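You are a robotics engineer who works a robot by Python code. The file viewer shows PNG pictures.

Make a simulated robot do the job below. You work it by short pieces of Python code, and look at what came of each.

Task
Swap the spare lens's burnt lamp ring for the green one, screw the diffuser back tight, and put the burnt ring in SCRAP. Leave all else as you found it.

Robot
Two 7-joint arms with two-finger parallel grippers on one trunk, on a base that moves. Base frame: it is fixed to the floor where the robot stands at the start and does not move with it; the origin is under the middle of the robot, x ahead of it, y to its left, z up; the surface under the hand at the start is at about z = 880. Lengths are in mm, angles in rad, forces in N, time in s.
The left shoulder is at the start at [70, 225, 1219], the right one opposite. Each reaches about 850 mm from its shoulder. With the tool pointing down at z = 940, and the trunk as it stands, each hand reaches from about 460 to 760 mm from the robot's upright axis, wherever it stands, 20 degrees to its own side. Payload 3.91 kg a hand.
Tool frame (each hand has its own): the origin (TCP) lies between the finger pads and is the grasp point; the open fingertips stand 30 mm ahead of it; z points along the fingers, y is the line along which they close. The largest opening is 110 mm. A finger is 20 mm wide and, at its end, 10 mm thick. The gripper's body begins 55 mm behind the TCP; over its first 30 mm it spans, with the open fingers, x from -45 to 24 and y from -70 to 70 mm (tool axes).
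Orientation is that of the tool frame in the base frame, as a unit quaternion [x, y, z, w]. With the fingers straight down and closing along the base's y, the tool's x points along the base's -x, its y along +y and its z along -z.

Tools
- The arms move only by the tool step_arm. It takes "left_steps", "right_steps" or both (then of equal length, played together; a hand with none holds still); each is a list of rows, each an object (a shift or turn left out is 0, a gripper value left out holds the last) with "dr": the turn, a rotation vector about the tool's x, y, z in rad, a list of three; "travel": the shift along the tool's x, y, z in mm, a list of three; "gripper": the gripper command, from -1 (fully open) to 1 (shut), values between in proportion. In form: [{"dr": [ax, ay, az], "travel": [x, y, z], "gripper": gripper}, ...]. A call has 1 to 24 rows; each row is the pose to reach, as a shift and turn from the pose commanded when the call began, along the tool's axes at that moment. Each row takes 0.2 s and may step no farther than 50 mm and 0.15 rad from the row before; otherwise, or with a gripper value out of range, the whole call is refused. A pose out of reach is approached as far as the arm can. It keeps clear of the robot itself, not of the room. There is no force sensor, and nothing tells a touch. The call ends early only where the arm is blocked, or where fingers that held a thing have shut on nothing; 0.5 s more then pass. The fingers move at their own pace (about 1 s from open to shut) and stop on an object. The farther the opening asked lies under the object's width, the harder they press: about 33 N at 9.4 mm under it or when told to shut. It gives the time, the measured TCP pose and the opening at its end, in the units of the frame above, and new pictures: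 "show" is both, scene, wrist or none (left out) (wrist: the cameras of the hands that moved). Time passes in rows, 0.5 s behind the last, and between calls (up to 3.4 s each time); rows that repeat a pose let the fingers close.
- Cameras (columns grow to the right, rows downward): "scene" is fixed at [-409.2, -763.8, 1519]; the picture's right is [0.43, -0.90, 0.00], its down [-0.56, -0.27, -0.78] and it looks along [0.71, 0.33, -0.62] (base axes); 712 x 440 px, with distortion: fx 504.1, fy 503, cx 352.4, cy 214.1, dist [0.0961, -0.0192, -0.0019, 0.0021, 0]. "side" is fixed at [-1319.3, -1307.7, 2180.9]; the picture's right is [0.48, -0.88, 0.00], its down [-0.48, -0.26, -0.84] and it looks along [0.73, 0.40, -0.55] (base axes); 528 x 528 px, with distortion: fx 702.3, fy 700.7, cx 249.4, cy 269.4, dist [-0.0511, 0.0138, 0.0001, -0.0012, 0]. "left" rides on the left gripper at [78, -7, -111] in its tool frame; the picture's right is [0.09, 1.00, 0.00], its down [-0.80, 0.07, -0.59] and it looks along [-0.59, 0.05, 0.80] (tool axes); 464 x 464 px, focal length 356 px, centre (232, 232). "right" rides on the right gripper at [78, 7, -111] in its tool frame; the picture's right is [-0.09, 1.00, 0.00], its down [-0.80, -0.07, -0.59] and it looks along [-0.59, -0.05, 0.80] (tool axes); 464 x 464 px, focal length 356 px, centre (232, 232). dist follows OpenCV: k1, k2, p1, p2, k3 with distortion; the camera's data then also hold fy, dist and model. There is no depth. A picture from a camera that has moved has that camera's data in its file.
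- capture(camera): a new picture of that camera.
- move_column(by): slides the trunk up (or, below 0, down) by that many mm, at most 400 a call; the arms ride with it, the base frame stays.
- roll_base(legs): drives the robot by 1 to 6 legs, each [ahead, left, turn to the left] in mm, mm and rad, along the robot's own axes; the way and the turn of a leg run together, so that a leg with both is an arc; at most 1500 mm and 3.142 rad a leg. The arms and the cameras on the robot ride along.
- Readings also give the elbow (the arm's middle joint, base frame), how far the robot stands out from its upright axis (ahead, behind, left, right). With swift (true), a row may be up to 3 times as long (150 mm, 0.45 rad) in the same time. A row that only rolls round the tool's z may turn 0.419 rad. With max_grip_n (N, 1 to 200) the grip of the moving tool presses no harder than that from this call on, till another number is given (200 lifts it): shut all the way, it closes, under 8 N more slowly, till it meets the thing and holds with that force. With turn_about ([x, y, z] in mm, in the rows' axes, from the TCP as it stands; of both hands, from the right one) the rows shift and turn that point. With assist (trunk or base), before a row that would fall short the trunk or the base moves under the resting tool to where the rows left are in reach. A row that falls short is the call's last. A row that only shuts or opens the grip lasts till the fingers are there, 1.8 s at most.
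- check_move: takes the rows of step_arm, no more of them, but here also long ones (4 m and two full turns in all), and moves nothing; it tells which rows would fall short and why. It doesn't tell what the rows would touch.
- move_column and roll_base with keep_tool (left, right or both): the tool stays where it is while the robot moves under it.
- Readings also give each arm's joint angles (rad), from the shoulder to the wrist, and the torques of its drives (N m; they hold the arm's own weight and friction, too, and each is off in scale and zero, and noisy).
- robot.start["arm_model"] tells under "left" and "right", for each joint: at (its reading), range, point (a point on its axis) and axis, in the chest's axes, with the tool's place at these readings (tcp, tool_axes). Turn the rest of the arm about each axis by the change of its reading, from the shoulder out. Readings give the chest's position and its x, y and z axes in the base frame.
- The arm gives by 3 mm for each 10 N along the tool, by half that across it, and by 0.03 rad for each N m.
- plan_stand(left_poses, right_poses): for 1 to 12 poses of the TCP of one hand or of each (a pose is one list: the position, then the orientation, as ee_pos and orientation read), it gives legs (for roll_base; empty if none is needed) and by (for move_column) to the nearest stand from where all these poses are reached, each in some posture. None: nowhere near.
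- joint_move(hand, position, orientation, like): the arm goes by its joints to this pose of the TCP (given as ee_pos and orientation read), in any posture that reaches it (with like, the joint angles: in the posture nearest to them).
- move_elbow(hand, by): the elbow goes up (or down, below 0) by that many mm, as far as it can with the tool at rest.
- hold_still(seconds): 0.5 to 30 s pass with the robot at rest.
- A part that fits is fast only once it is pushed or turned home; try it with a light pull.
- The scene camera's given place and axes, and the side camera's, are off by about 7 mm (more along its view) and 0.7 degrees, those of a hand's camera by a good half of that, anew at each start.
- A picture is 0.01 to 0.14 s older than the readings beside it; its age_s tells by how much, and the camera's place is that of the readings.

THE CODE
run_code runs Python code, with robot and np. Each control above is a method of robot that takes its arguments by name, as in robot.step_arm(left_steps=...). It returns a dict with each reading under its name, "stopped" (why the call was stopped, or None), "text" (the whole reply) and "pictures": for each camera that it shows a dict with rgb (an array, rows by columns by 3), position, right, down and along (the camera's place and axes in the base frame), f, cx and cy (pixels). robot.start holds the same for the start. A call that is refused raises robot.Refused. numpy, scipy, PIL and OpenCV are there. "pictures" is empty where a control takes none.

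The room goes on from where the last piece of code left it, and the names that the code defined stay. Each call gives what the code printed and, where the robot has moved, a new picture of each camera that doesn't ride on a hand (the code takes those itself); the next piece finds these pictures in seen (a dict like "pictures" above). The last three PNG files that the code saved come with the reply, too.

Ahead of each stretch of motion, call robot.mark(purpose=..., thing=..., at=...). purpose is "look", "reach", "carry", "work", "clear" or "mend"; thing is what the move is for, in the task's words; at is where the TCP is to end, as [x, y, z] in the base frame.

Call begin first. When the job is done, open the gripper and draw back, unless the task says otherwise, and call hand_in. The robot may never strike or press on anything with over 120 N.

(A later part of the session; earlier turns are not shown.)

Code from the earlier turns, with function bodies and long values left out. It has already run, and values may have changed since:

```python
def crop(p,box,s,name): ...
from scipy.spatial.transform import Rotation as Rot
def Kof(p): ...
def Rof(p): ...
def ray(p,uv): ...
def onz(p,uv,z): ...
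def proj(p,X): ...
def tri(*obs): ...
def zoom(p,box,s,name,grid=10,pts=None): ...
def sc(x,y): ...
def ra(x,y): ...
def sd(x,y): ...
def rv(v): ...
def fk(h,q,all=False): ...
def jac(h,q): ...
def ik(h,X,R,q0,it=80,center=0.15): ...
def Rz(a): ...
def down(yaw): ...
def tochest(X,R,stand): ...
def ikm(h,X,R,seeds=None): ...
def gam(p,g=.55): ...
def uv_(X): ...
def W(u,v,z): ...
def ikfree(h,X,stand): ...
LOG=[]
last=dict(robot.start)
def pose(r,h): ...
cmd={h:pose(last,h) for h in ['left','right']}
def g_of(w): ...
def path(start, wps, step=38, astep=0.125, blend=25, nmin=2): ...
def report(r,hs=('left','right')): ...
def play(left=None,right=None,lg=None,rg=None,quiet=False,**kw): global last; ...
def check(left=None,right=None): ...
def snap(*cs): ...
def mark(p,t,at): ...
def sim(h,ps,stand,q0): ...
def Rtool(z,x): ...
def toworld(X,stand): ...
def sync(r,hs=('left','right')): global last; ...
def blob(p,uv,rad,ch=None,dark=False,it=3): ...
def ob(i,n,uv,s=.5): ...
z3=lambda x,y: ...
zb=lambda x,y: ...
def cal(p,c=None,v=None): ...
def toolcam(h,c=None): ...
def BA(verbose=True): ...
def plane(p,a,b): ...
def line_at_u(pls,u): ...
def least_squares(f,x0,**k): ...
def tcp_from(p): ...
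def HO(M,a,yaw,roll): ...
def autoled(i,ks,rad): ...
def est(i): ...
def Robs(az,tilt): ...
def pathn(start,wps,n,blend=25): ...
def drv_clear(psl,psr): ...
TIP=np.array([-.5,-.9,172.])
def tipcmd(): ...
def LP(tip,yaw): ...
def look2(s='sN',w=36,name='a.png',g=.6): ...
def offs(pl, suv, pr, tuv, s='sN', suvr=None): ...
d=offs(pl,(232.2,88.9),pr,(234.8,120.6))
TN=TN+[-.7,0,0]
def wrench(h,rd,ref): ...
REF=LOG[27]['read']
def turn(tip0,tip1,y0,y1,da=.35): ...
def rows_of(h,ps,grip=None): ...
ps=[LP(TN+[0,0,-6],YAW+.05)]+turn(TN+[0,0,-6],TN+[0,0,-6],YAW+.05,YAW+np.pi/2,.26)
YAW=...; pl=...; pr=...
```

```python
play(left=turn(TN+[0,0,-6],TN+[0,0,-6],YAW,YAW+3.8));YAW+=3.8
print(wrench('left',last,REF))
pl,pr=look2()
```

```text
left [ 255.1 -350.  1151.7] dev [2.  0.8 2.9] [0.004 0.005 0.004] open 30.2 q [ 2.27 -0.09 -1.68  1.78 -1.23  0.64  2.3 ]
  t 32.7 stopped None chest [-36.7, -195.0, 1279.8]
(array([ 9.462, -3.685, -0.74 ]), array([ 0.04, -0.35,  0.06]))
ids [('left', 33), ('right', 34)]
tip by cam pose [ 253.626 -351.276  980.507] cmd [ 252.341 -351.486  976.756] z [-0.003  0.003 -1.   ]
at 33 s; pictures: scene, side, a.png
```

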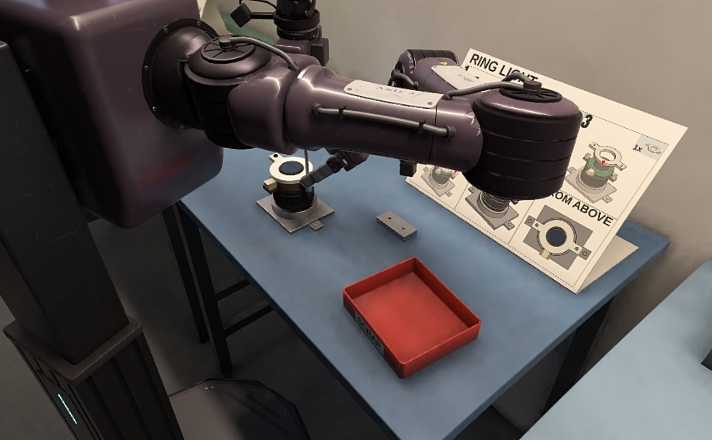

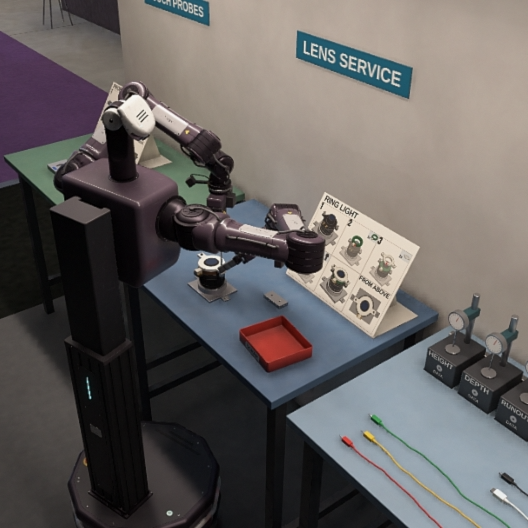

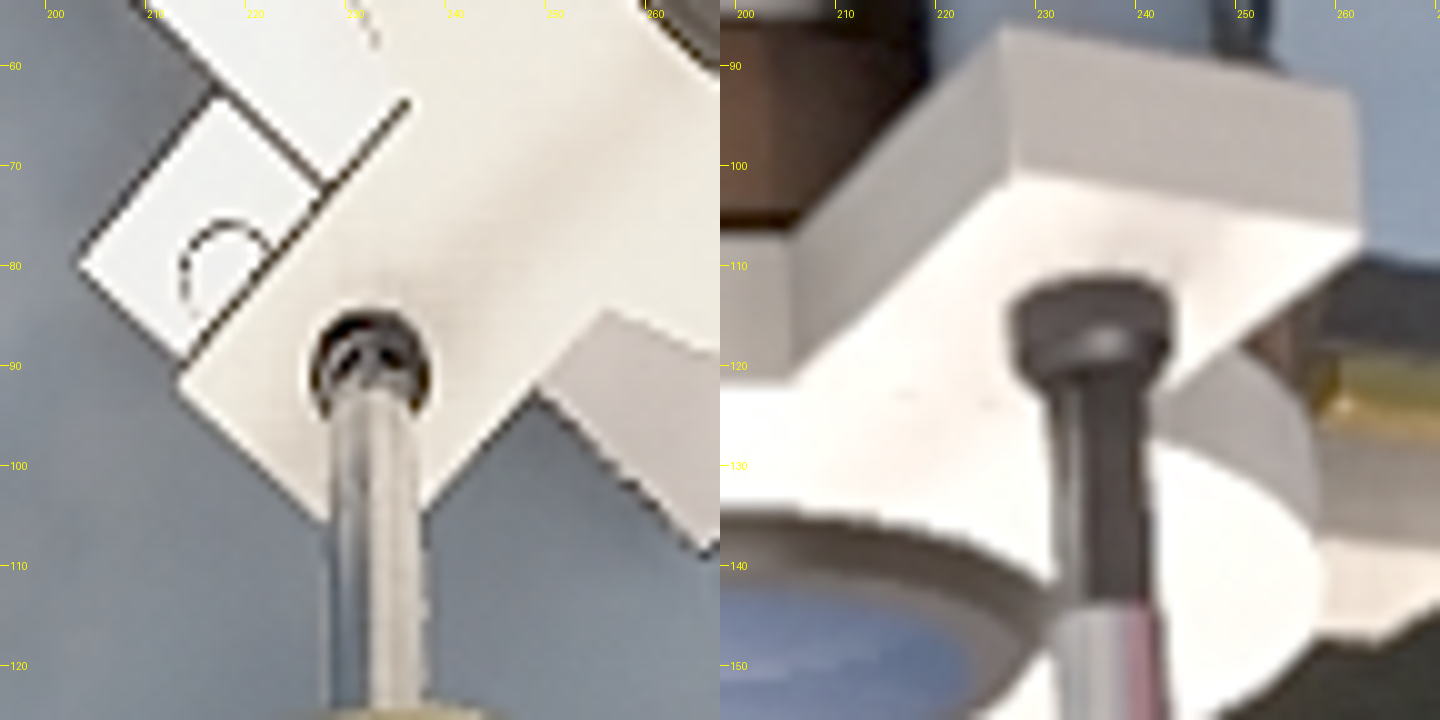

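```python
YHI=YAW;YLO=YAW-1.5*np.pi;turned={'sN':5.37,'sF':0}
up=TN+[0,0,2.2]
play(left=[LP(TN+[0,0,-1],YAW),LP(up,YAW)]+turn(up,up,YHI,YLO,.4));YAW=YLO
print(wrench('left',last,REF))
pl,pr=look2()
```

```text
left [ 252.6 -349.7 1157.3] dev [0.9 1.  0.3] [0.004 0.004 0.003] open 30.2 q [ 2.69 -0.15 -2.    1.87 -0.55  0.86 -2.1 ]
  t 35.9 stopped None chest [-37.9, -195.9, 1279.8]
(array([-0.565, -1.778, -1.432]), array([-0.03,  0.1 ,  0.04]))
ids [('left', 35), ('right', 36)]
tip by cam pose [ 254.336 -349.492  985.91 ] cmd [ 252.341 -351.486  984.956] z [-0.004  0.004 -1.   ]
at 36 s; pictures: scene, side, a.png
```

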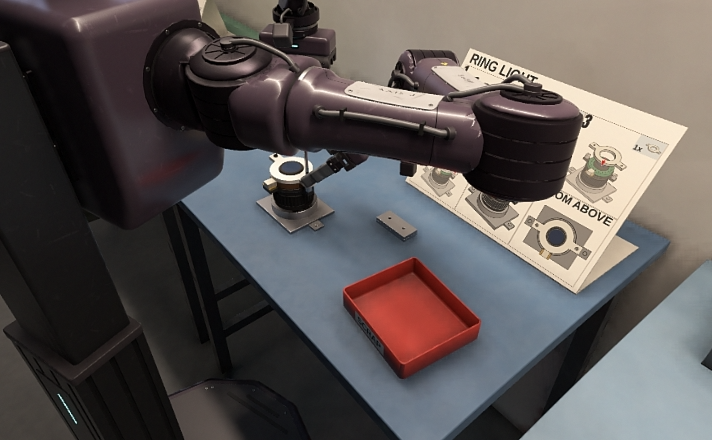

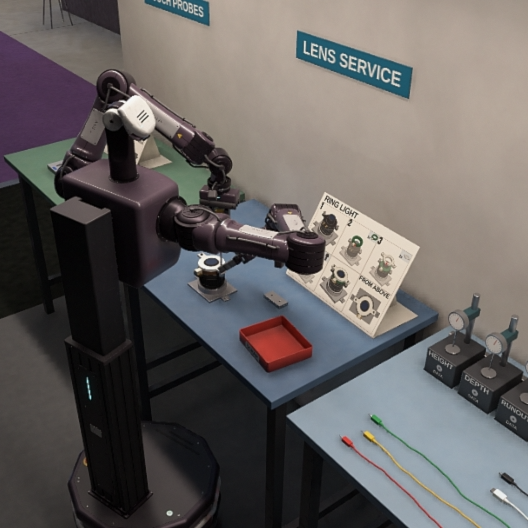

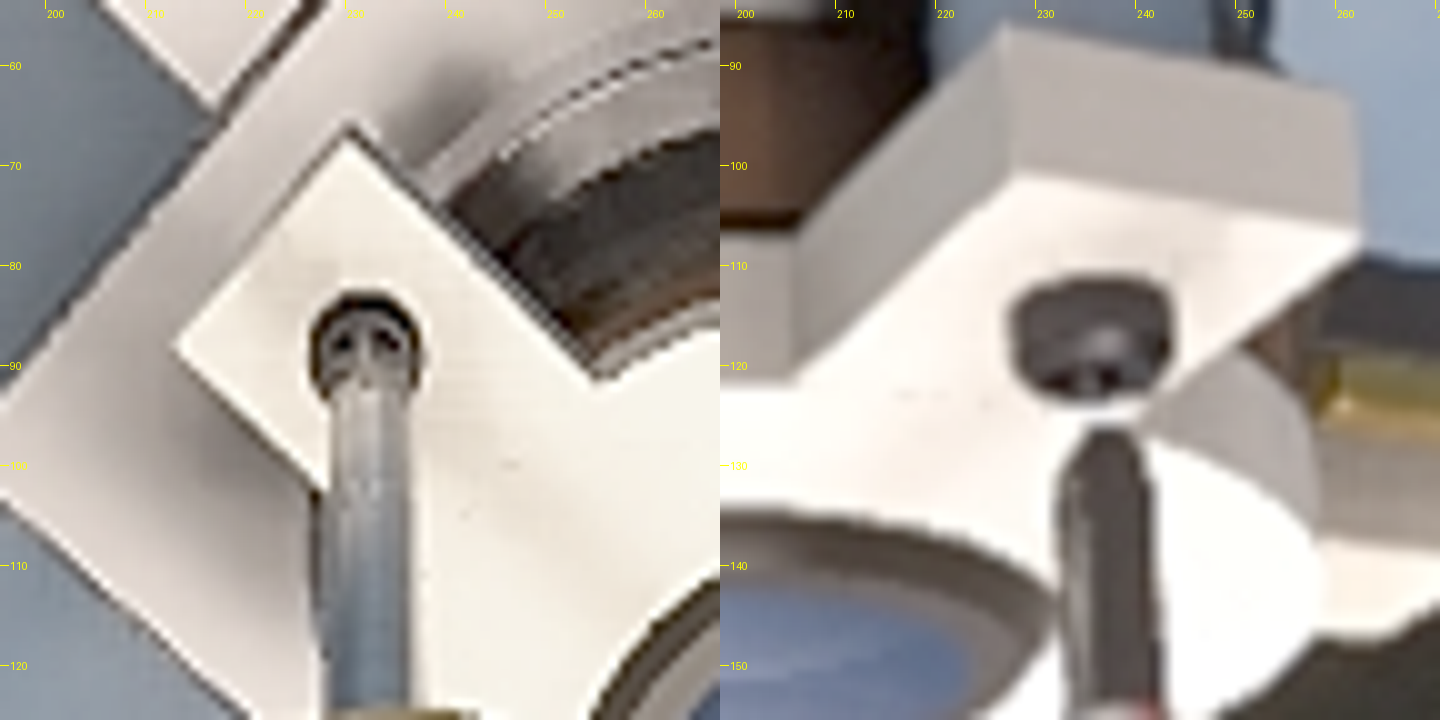

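```python
TN=TN+[.3,0,0]
def stroke(T,h0,h1,y0,y1,push=6,da=.35):
    global YAW
    ps=[LP(T+[0,0,h0-2],y0),LP(T+[0,0,h0-push],y0)]+turn(T+[0,0,h0-push],T+[0,0,h1-push],y0,y1,da);YAW=y1;return ps
def back(T,h,y1,y0,up=2.0):
    global YAW
    u=T+[0,0,h+up];YAW=y0
    return [LP(T+[0,0,h-1.5],y1),LP(u,y1)]+turn(u,u,y1,y0,.4)
play(left=stroke(TN,.6,1.2,YLO,YHI));turned['sN']+=4.71
print(wrench('left',last,REF))
pl,pr=look2()
```

```text
left [ 255.2 -349.9 1153.5] dev [1.8 0.9 3.5] [ 0.005  0.003 -0.004] open 30.2 q [ 2.27 -0.1  -1.68  1.77 -1.23  0.65  2.29]
  t 39.4 stopped None chest [-35.9, -194.7, 1279.9]
(array([ 9.264, -3.812, -3.402]), array([ 0.14, -0.25,  0.07]))
ids [('left', 37), ('right', 38)]
tip by cam pose [ 254.362 -350.482  980.534] cmd [ 252.641 -351.486  977.956] z [-0.005  0.006 -1.   ]
at 39 s; pictures: scene, side, a.png
```

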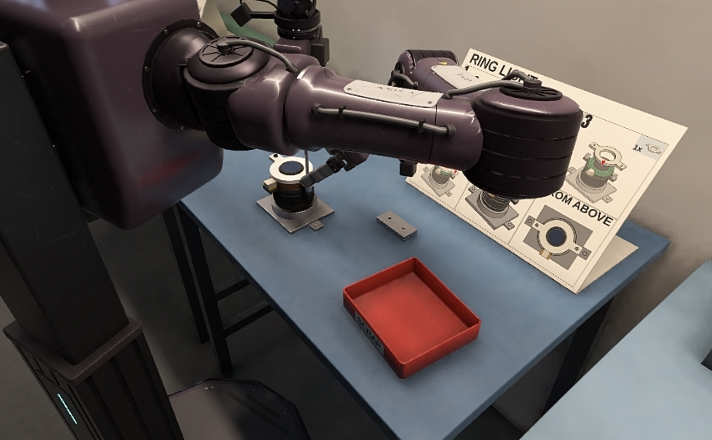

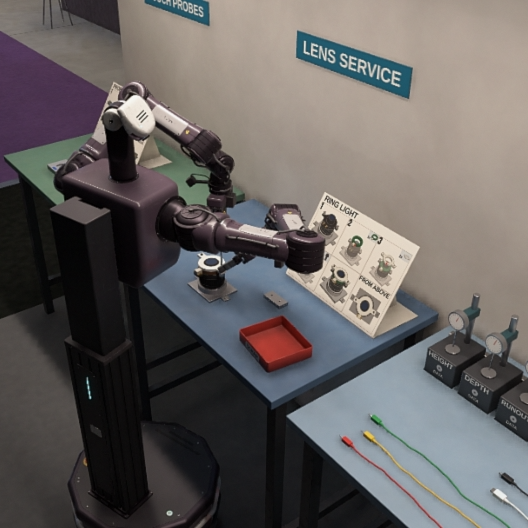

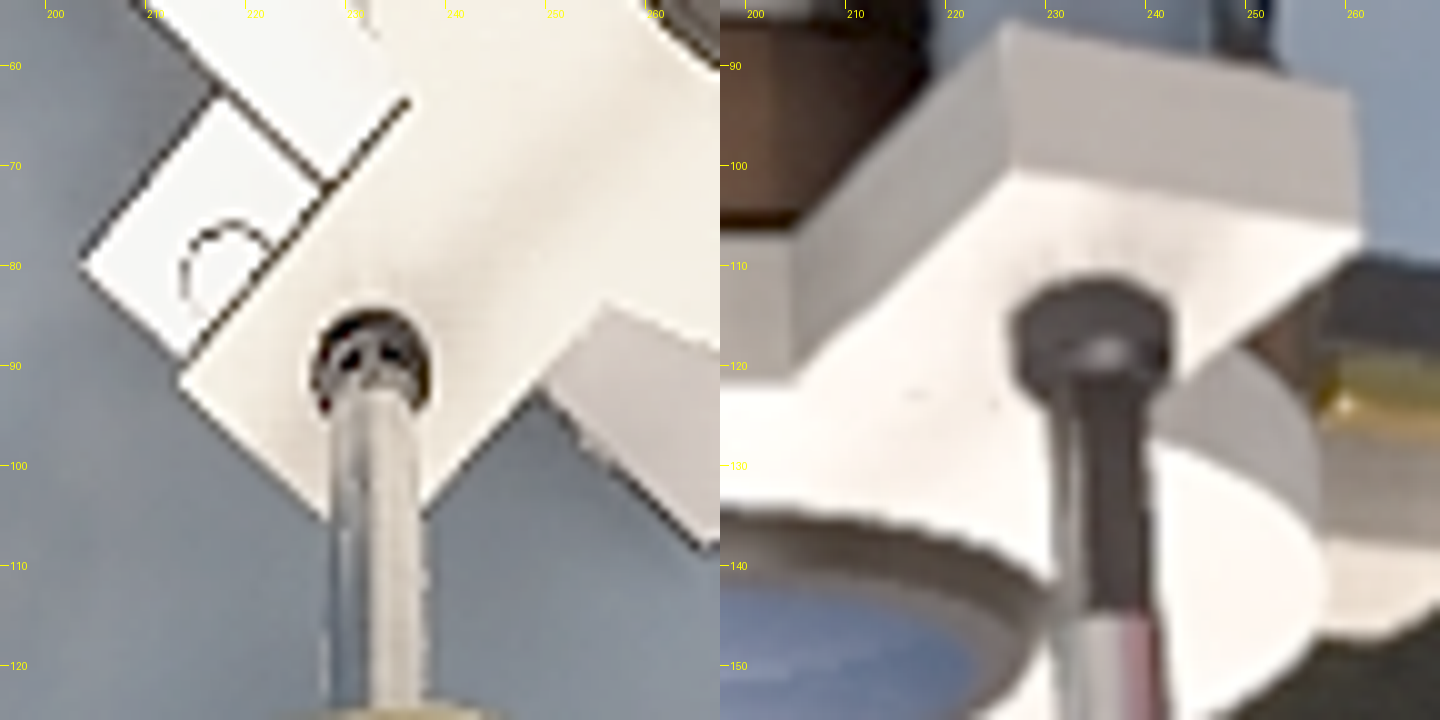

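```python
play(left=back(TN,1.2,YHI,YLO))
pl,pr=look2()
```

```text
left [ 254.1 -349.8 1158.1] dev [2.1 0.9 0.1] [0.002 0.004 0.003] open 30.2 q [ 2.69 -0.16 -2.    1.87 -0.55  0.86 -2.1 ]
  t 42.7 stopped None chest [-35.9, -194.3, 1279.4]
ids [('left', 39), ('right', 40)]
tip by cam pose [ 253.583 -350.851  986.834] cmd [ 252.641 -351.486  985.956] z [-0.004  0.005 -1.   ]
at 43 s; pictures: scene, side, a.png
```

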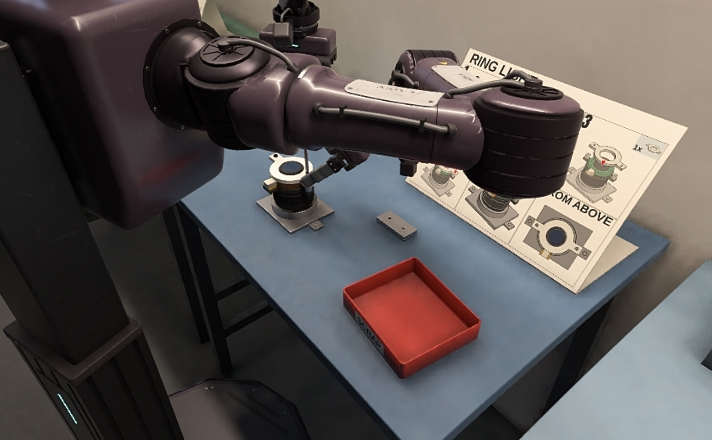

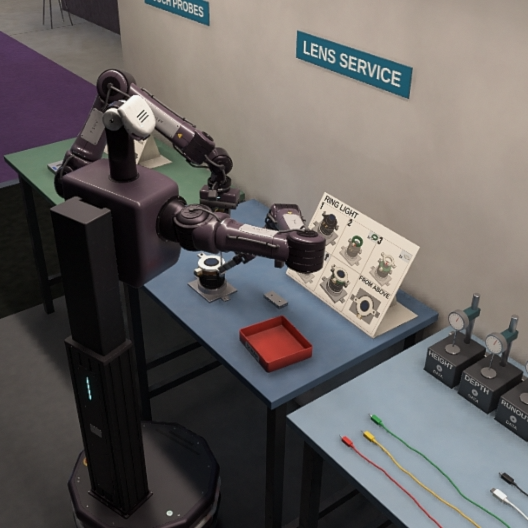

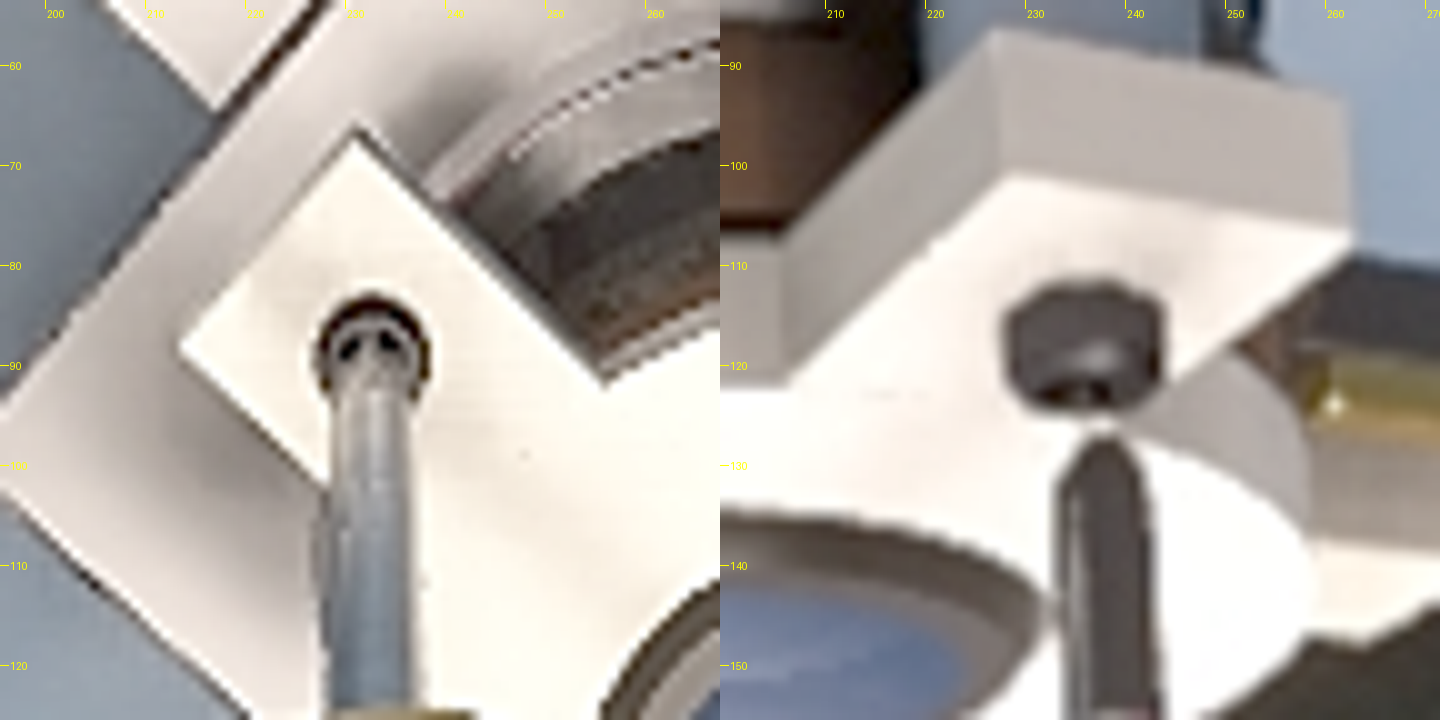

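```python
def rowedge(p,cols,r0,r1,sign):
    a=p['rgb'].astype(float).mean(2)[r0:r1,cols[0]:cols[1]].mean(1);g=np.clip(sign*np.diff(a),0,None)**2;k=g.argmax();s=slice(max(0,k-1),k+2)
    return r0+.5+(np.arange(len(g))[s]*g[s]).sum()/g[s].sum()
def hN(p):
    e=rowedge(p,(232,244),96,108,1);return round(rowedge(p,(235,239),136,165,1)-e,2)
print([hN(LOG[i]) for i in (28,30,32,34,38)])
play(left=stroke(TN,1.25,1.85,YLO,YHI));turned['sN']+=4.71
pl,pr=look2();print(hN(pr),last['left_joint torques'])
bk=back(TN,1.85,YHI,YLO);play(left=bk[:2]);YAW=YHI
pl,pr=look2(name='b.png')
```

```text
[np.float64(47.39), np.float64(43.2), np.float64(40.93), np.float64(42.09), np.float64(42.97)]
left [ 255.4 -349.5 1153.5] dev [2.  1.3 2.9] [ 0.007 -0.001 -0.006] open 30.2 q [ 2.27 -0.1  -1.68  1.77 -1.23  0.64  2.3 ]
  t 46.3 stopped None chest [-36.9, -193.7, 1279.5]
ids [('left', 41), ('right', 42)]
tip by cam pose [ 254.694 -350.697  981.889] cmd [ 252.641 -351.486  978.606] z [-0.002  0.005 -1.   ]
44.4 [11.24, 2.49, 6.8, -3.53, 0.34, 0.1, -0.08]
left [ 254.  -349.5 1159.5] dev [0.6 1.3 0.9] [-0.002  0.001 -0.006] open 30.2 q [ 2.28 -0.09 -1.67  1.78 -1.23  0.65  2.29]
  t 47.2 stopped None chest [-35.1, -195.1, 1280.2]
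ids [('left', 43), ('right', 44)]
tip by cam pose [ 254.378 -352.435  987.148] cmd [ 252.641 -351.486  986.606] z [-0.001 -0.001 -1.   ]
at 47 s; pictures: scene, side, a.png, b.png
```

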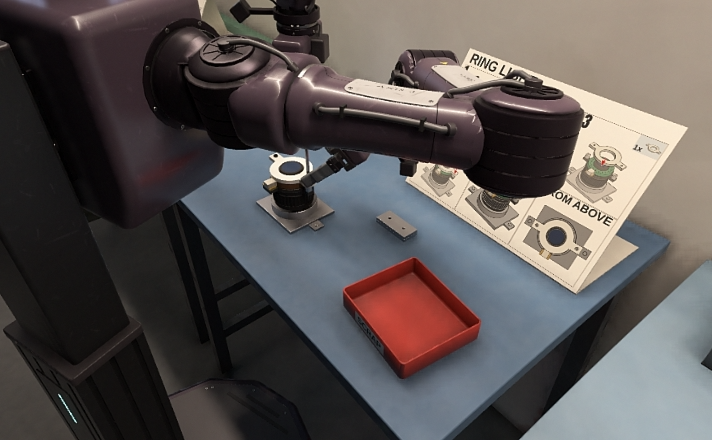

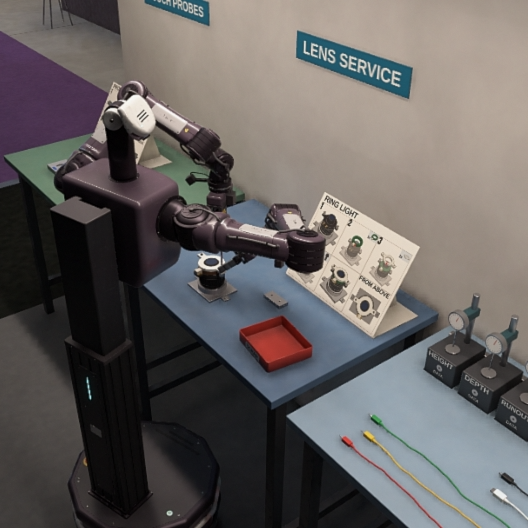

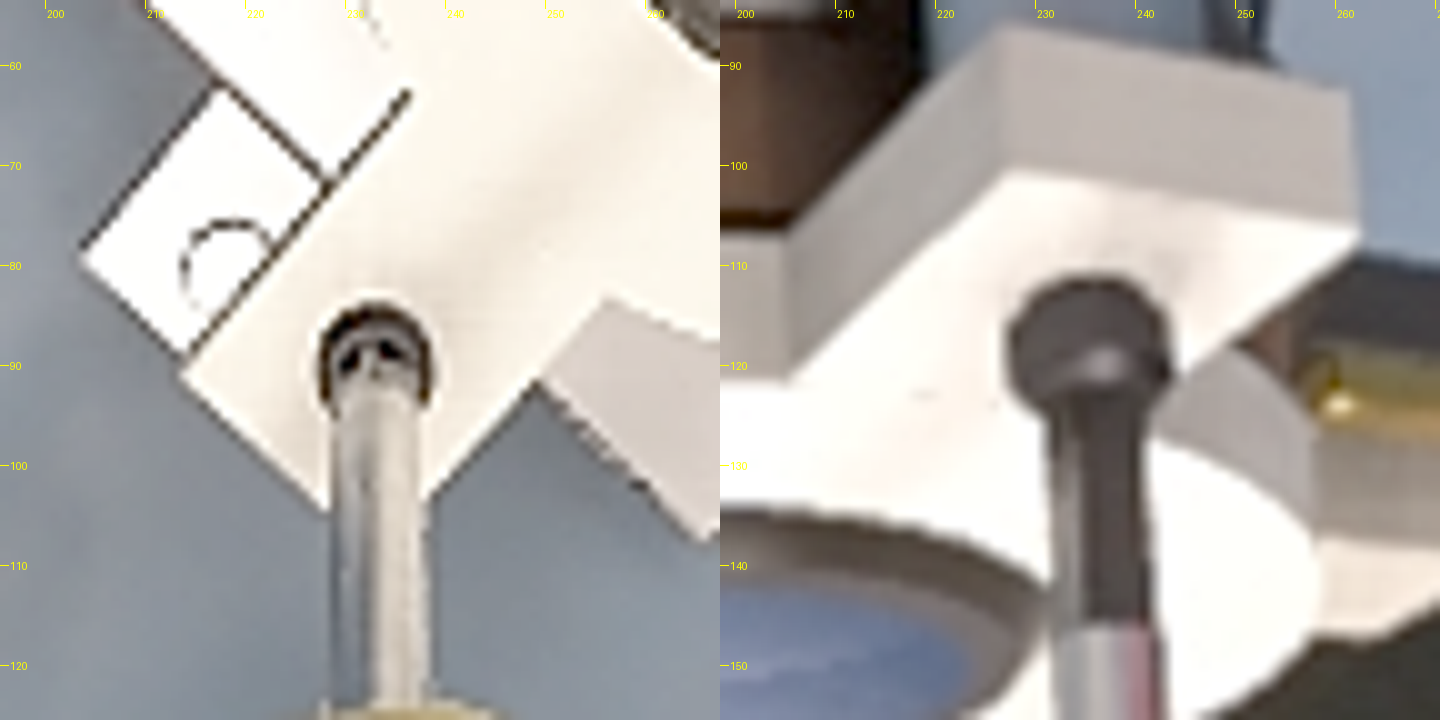

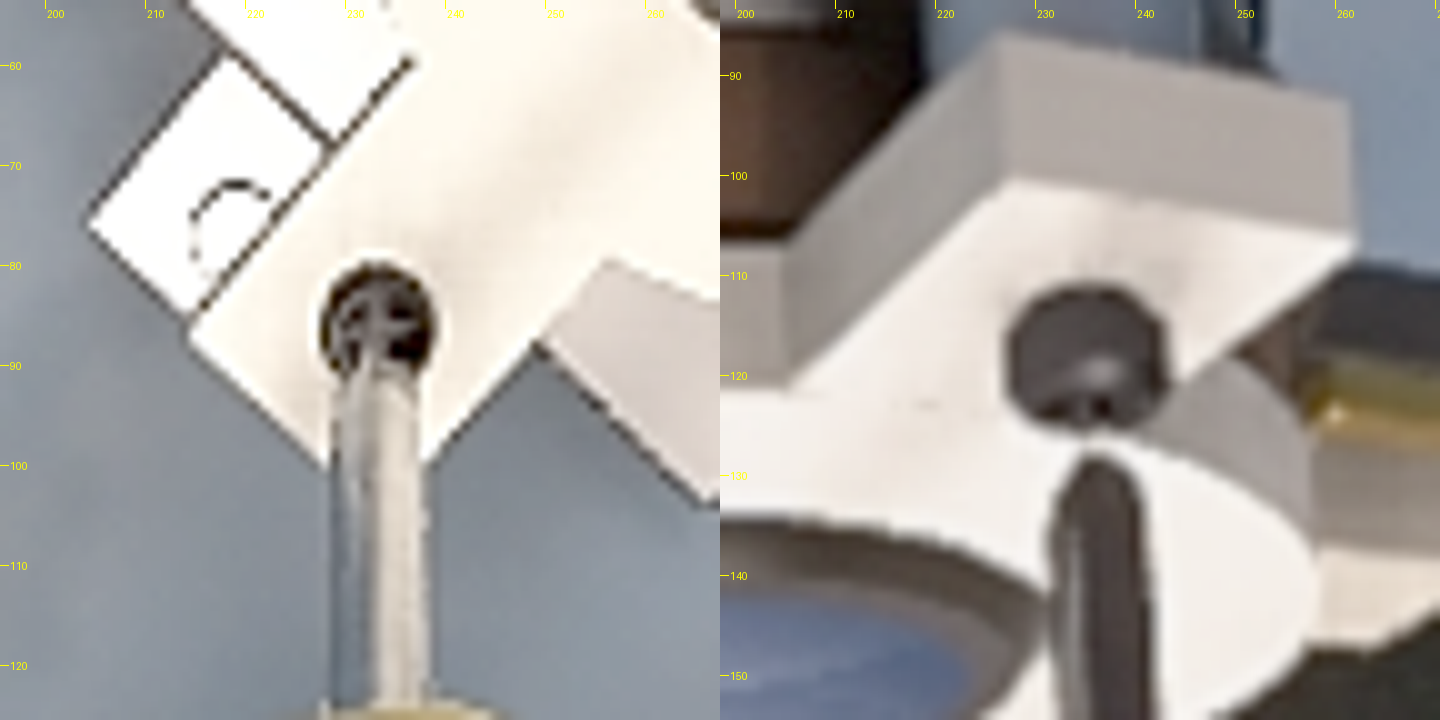

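```python
OFF=[np.array([.3,.4,0]),np.array([-.3,1.3,0])]
def LP(tip,yaw):
    R=down(yaw);f=np.clip((yaw-YLO)/(YHI-YLO),0,1)
    return (np.array(tip)+OFF[0]*(1-f)+OFF[1]*f-R@TIP,R)
bk=back(TN,1.85,YHI,YLO)
u=TN+[0,0,3.85]
try:
    play(left=[LP(u,YHI-.14)]+turn(u,u,YHI-.14,YLO,.4));YAW=YLO
    pl,pr=look2(name='a.png')
    b=blob(pl,(232,88),7,dark=True);print(b,blob(LOG[39],(232,88),7,dark=True),blob(LOG[35],(232,88),7,dark=True))
    if np.linalg.norm(np.array(b)-blob(LOG[39],(232,88),7,dark=True))<1.6:
        play(left=stroke(TN,1.85,2.45,YLO,YHI));turned['sN']+=4.71
        pl,pr=look2(name='b.png');print(hN(pr),last['left_joint torques'])
        bk=back(TN,2.45,YHI,YLO);play(left=bk[:2]);YAW=YHI
        pl,pr=look2(name='c.png')
except robot.Refused as e: print(e)
```

```text
left [ 256.2 -349.  1158.4] dev [ 3.9  1.3 -0.2] [ 0.002  0.    -0.001] open 30.2 q [ 2.69 -0.15 -2.    1.87 -0.56  0.86 -2.11]
  t 50.2 stopped None chest [-36.6, -194.6, 1280.6]
ids [('left', 45), ('right', 46)]
tip by cam pose [ 254.736 -349.567  986.682] cmd [ 252.941 -351.086  986.606] z [-0.001  0.001 -1.   ]
(np.float64(232.3844024560344), np.float64(86.75839408711158)) (np.float64(232.7510946978016), np.float64(88.57174423038961)) (np.float64(231.95297881416178), np.float64(88.00751457415043))
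at 50 s; pictures: scene, side, a.png
```

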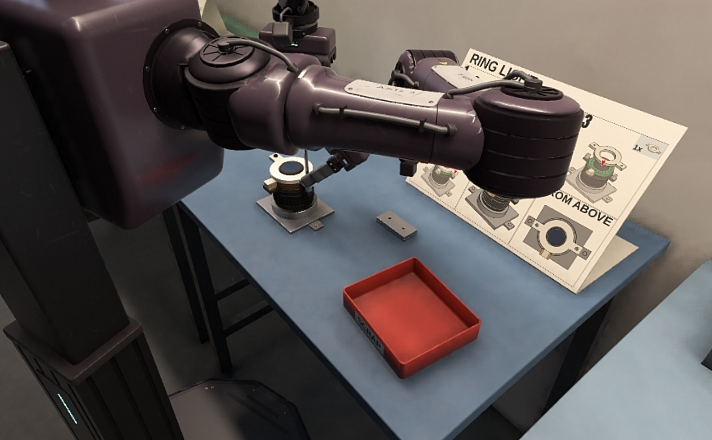

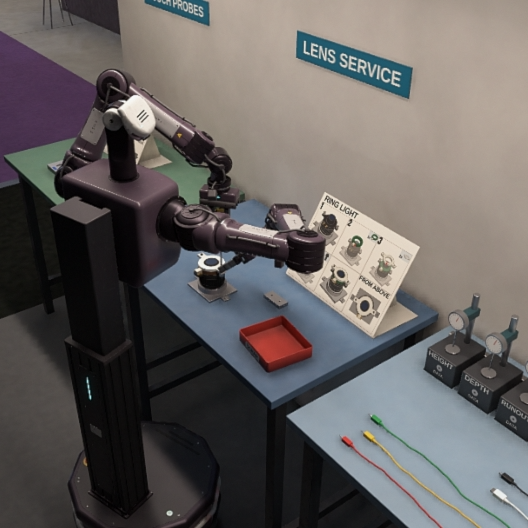

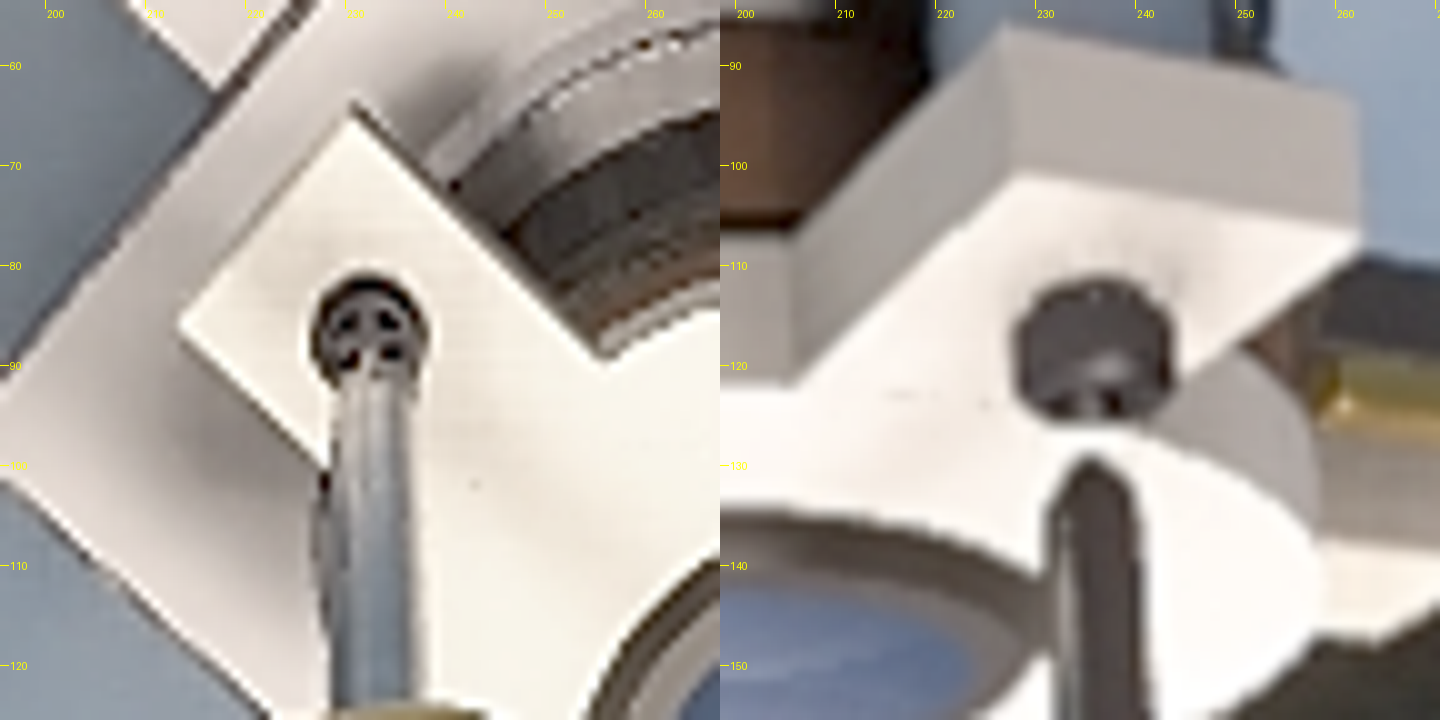

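```python
OFF[0]=np.array([0,.3,0])
play(left=stroke(TN,1.85,2.45,YLO,YHI));turned['sN']+=4.71
pl,pr=look2(name='b.png');print(hN(pr),last['left_joint torques'])
bk=back(TN,2.45,YHI,YLO);play(left=bk[:2]);YAW=YHI
pl,pr=look2(name='c.png')
```

```text
left [ 254.9 -348.3 1152.9] dev [1.8 1.2 1.7] [-0.     0.003 -0.004] open 30.2 q [ 2.27 -0.09 -1.68  1.78 -1.22  0.64  2.3 ]
  t 53.7 stopped None chest [-37.1, -194.4, 1280.7]
ids [('left', 47), ('right', 48)]
tip by cam pose [ 254.728 -350.277  983.074] cmd [ 252.341 -350.186  979.206] z [-0.004  0.    -1.   ]
45.14 [10.33, 3.07, 6.57, -3.35, -0.05, 0.25, -0.02]
left [ 254.5 -349.2 1159.6] dev [1.4 0.3 0.4] [ 0.001  0.004 -0.004] open 30.2 q [ 2.28 -0.09 -1.67  1.78 -1.23  0.65  2.29]
  t 54.5 stopped None chest [-36.5, -194.5, 1280.7]
ids [('left', 49), ('right', 50)]
tip by cam pose [ 252.66  -349.895  986.698] cmd [ 252.341 -350.186  987.206] z [-0.006  0.001 -1.   ]
at 54 s; pictures: scene, side, b.png, c.png
```

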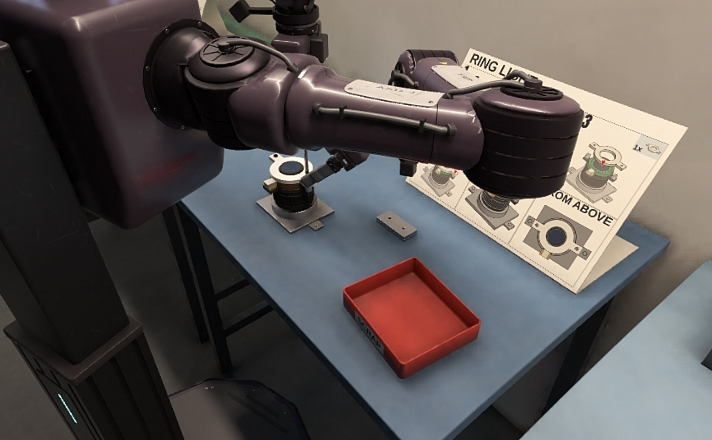

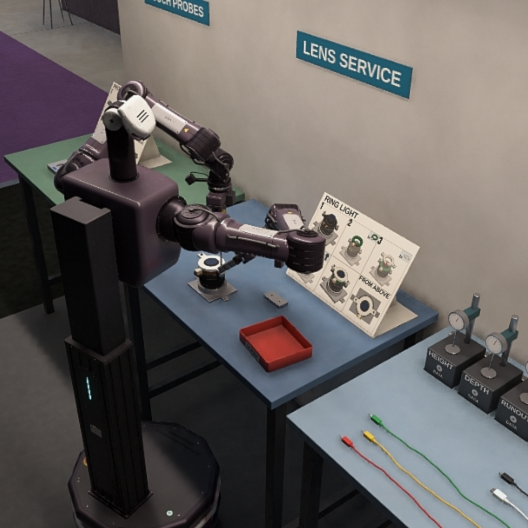

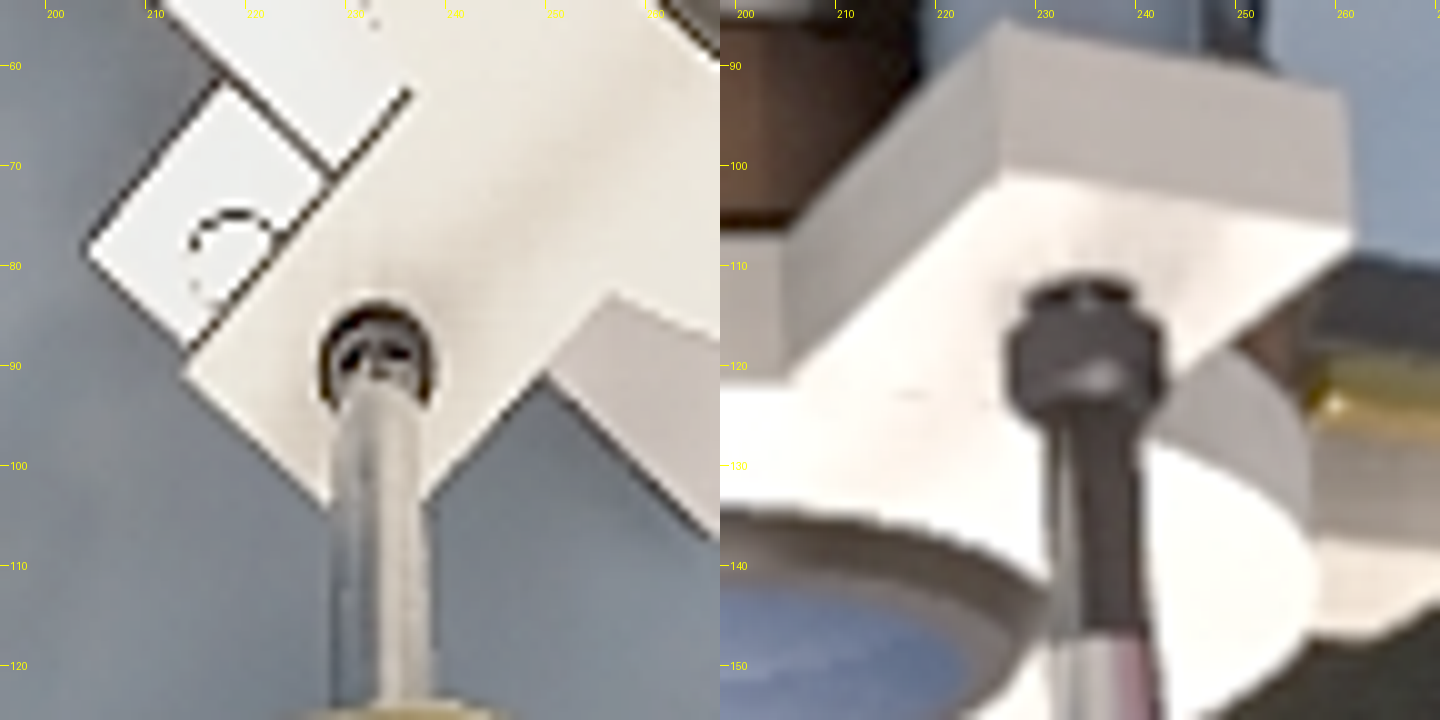

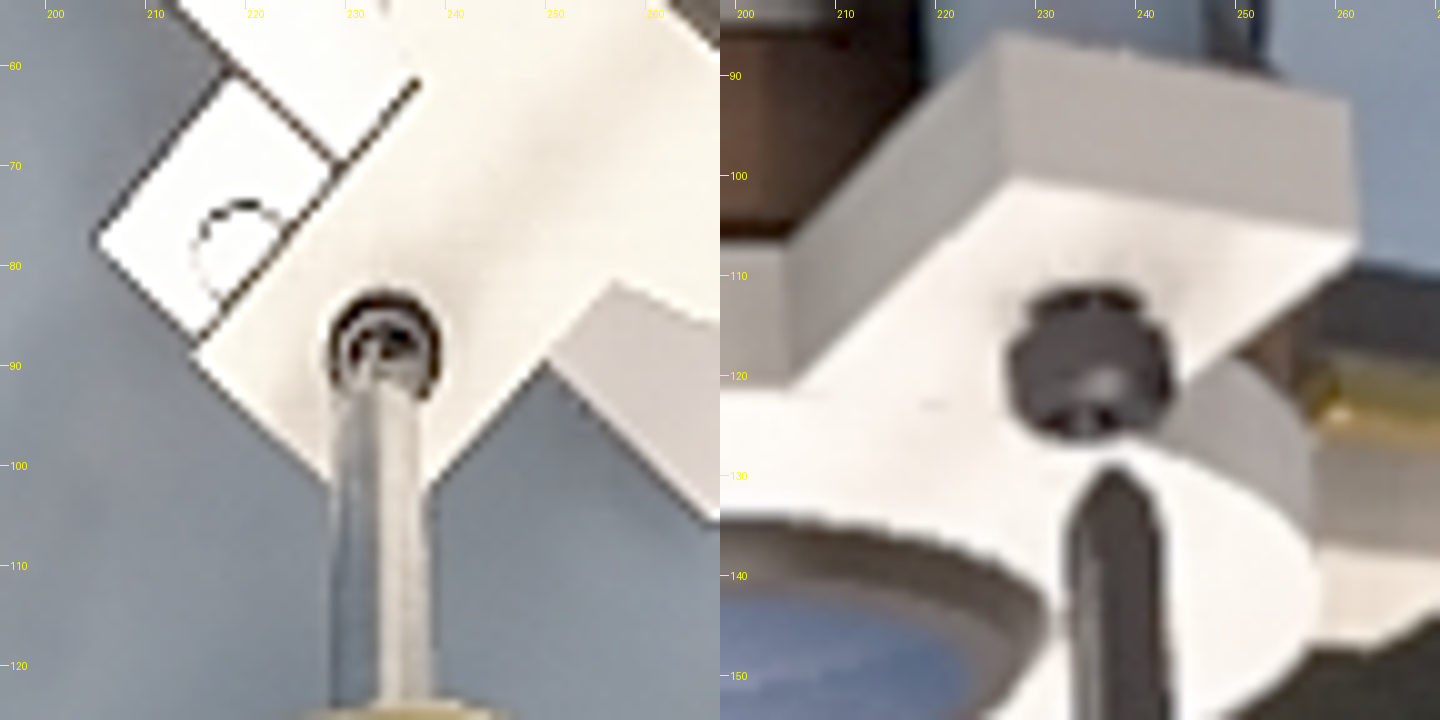

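```python
def cycle(T,h,s,meas,ref=(232.6,87.6)):
    global YAW
    u=T+[0,0,h+2]
    play(left=[LP(u,YHI-.14)]+turn(u,u,YHI-.14,YLO,.4),quiet=True);YAW=YLO
    pl,pr=look2(s,name='a.png')
    b=blob(pl,(232,88),7,dark=True);print('blob',np.round(b,2))
    if np.linalg.norm(np.array(b)-ref)>1.9: print('off centre');return False
    play(left=stroke(T,h,h+.6,YLO,YHI));turned[s]+=4.71
    pl,pr=look2(s,name='b.png');print('height',meas(pr),last['left_joint torques'])
    bk=back(T,h+.6,YHI,YLO);play(left=bk[:2],quiet=True);YAW=YHI
    pl,pr=look2(s,name='c.png');return True
OFF[1]=np.array([.5,1.3,0])
cycle(TN,2.45,'sN',hN)
```

```text
ids [('left', 51), ('right', 52)]
tip by cam pose [ 256.262 -350.595  986.846] cmd [ 252.641 -351.186  987.206] z [-0.     0.002 -1.   ]
blob [232.15  87.05]
left [ 255.  -348.  1154.3] dev [1.1 1.5 2.5] [-0.001  0.006 -0.004] open 29.8 q [ 2.27 -0.09 -1.68  1.78 -1.22  0.65  2.29]
  t 61.0 stopped None chest [-38.2, -195.2, 1279.2]
ids [('left', 53), ('right', 54)]
tip by cam pose [ 254.873 -347.942  983.37 ] cmd [ 253.141 -350.186  979.806] z [-0.006  0.001 -1.   ]
height 46.53 [10.34, 2.81, 6.62, -3.7, 0.15, 0.02, 0.0]
ids [('left', 55), ('right', 56)]
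tip by cam pose [ 254.102 -351.027  988.227] cmd [ 253.141 -350.186  987.806] z [-0.004 -0.003 -1.   ]
at 62 s; pictures: scene, side, a.png, b.png, c.png
```

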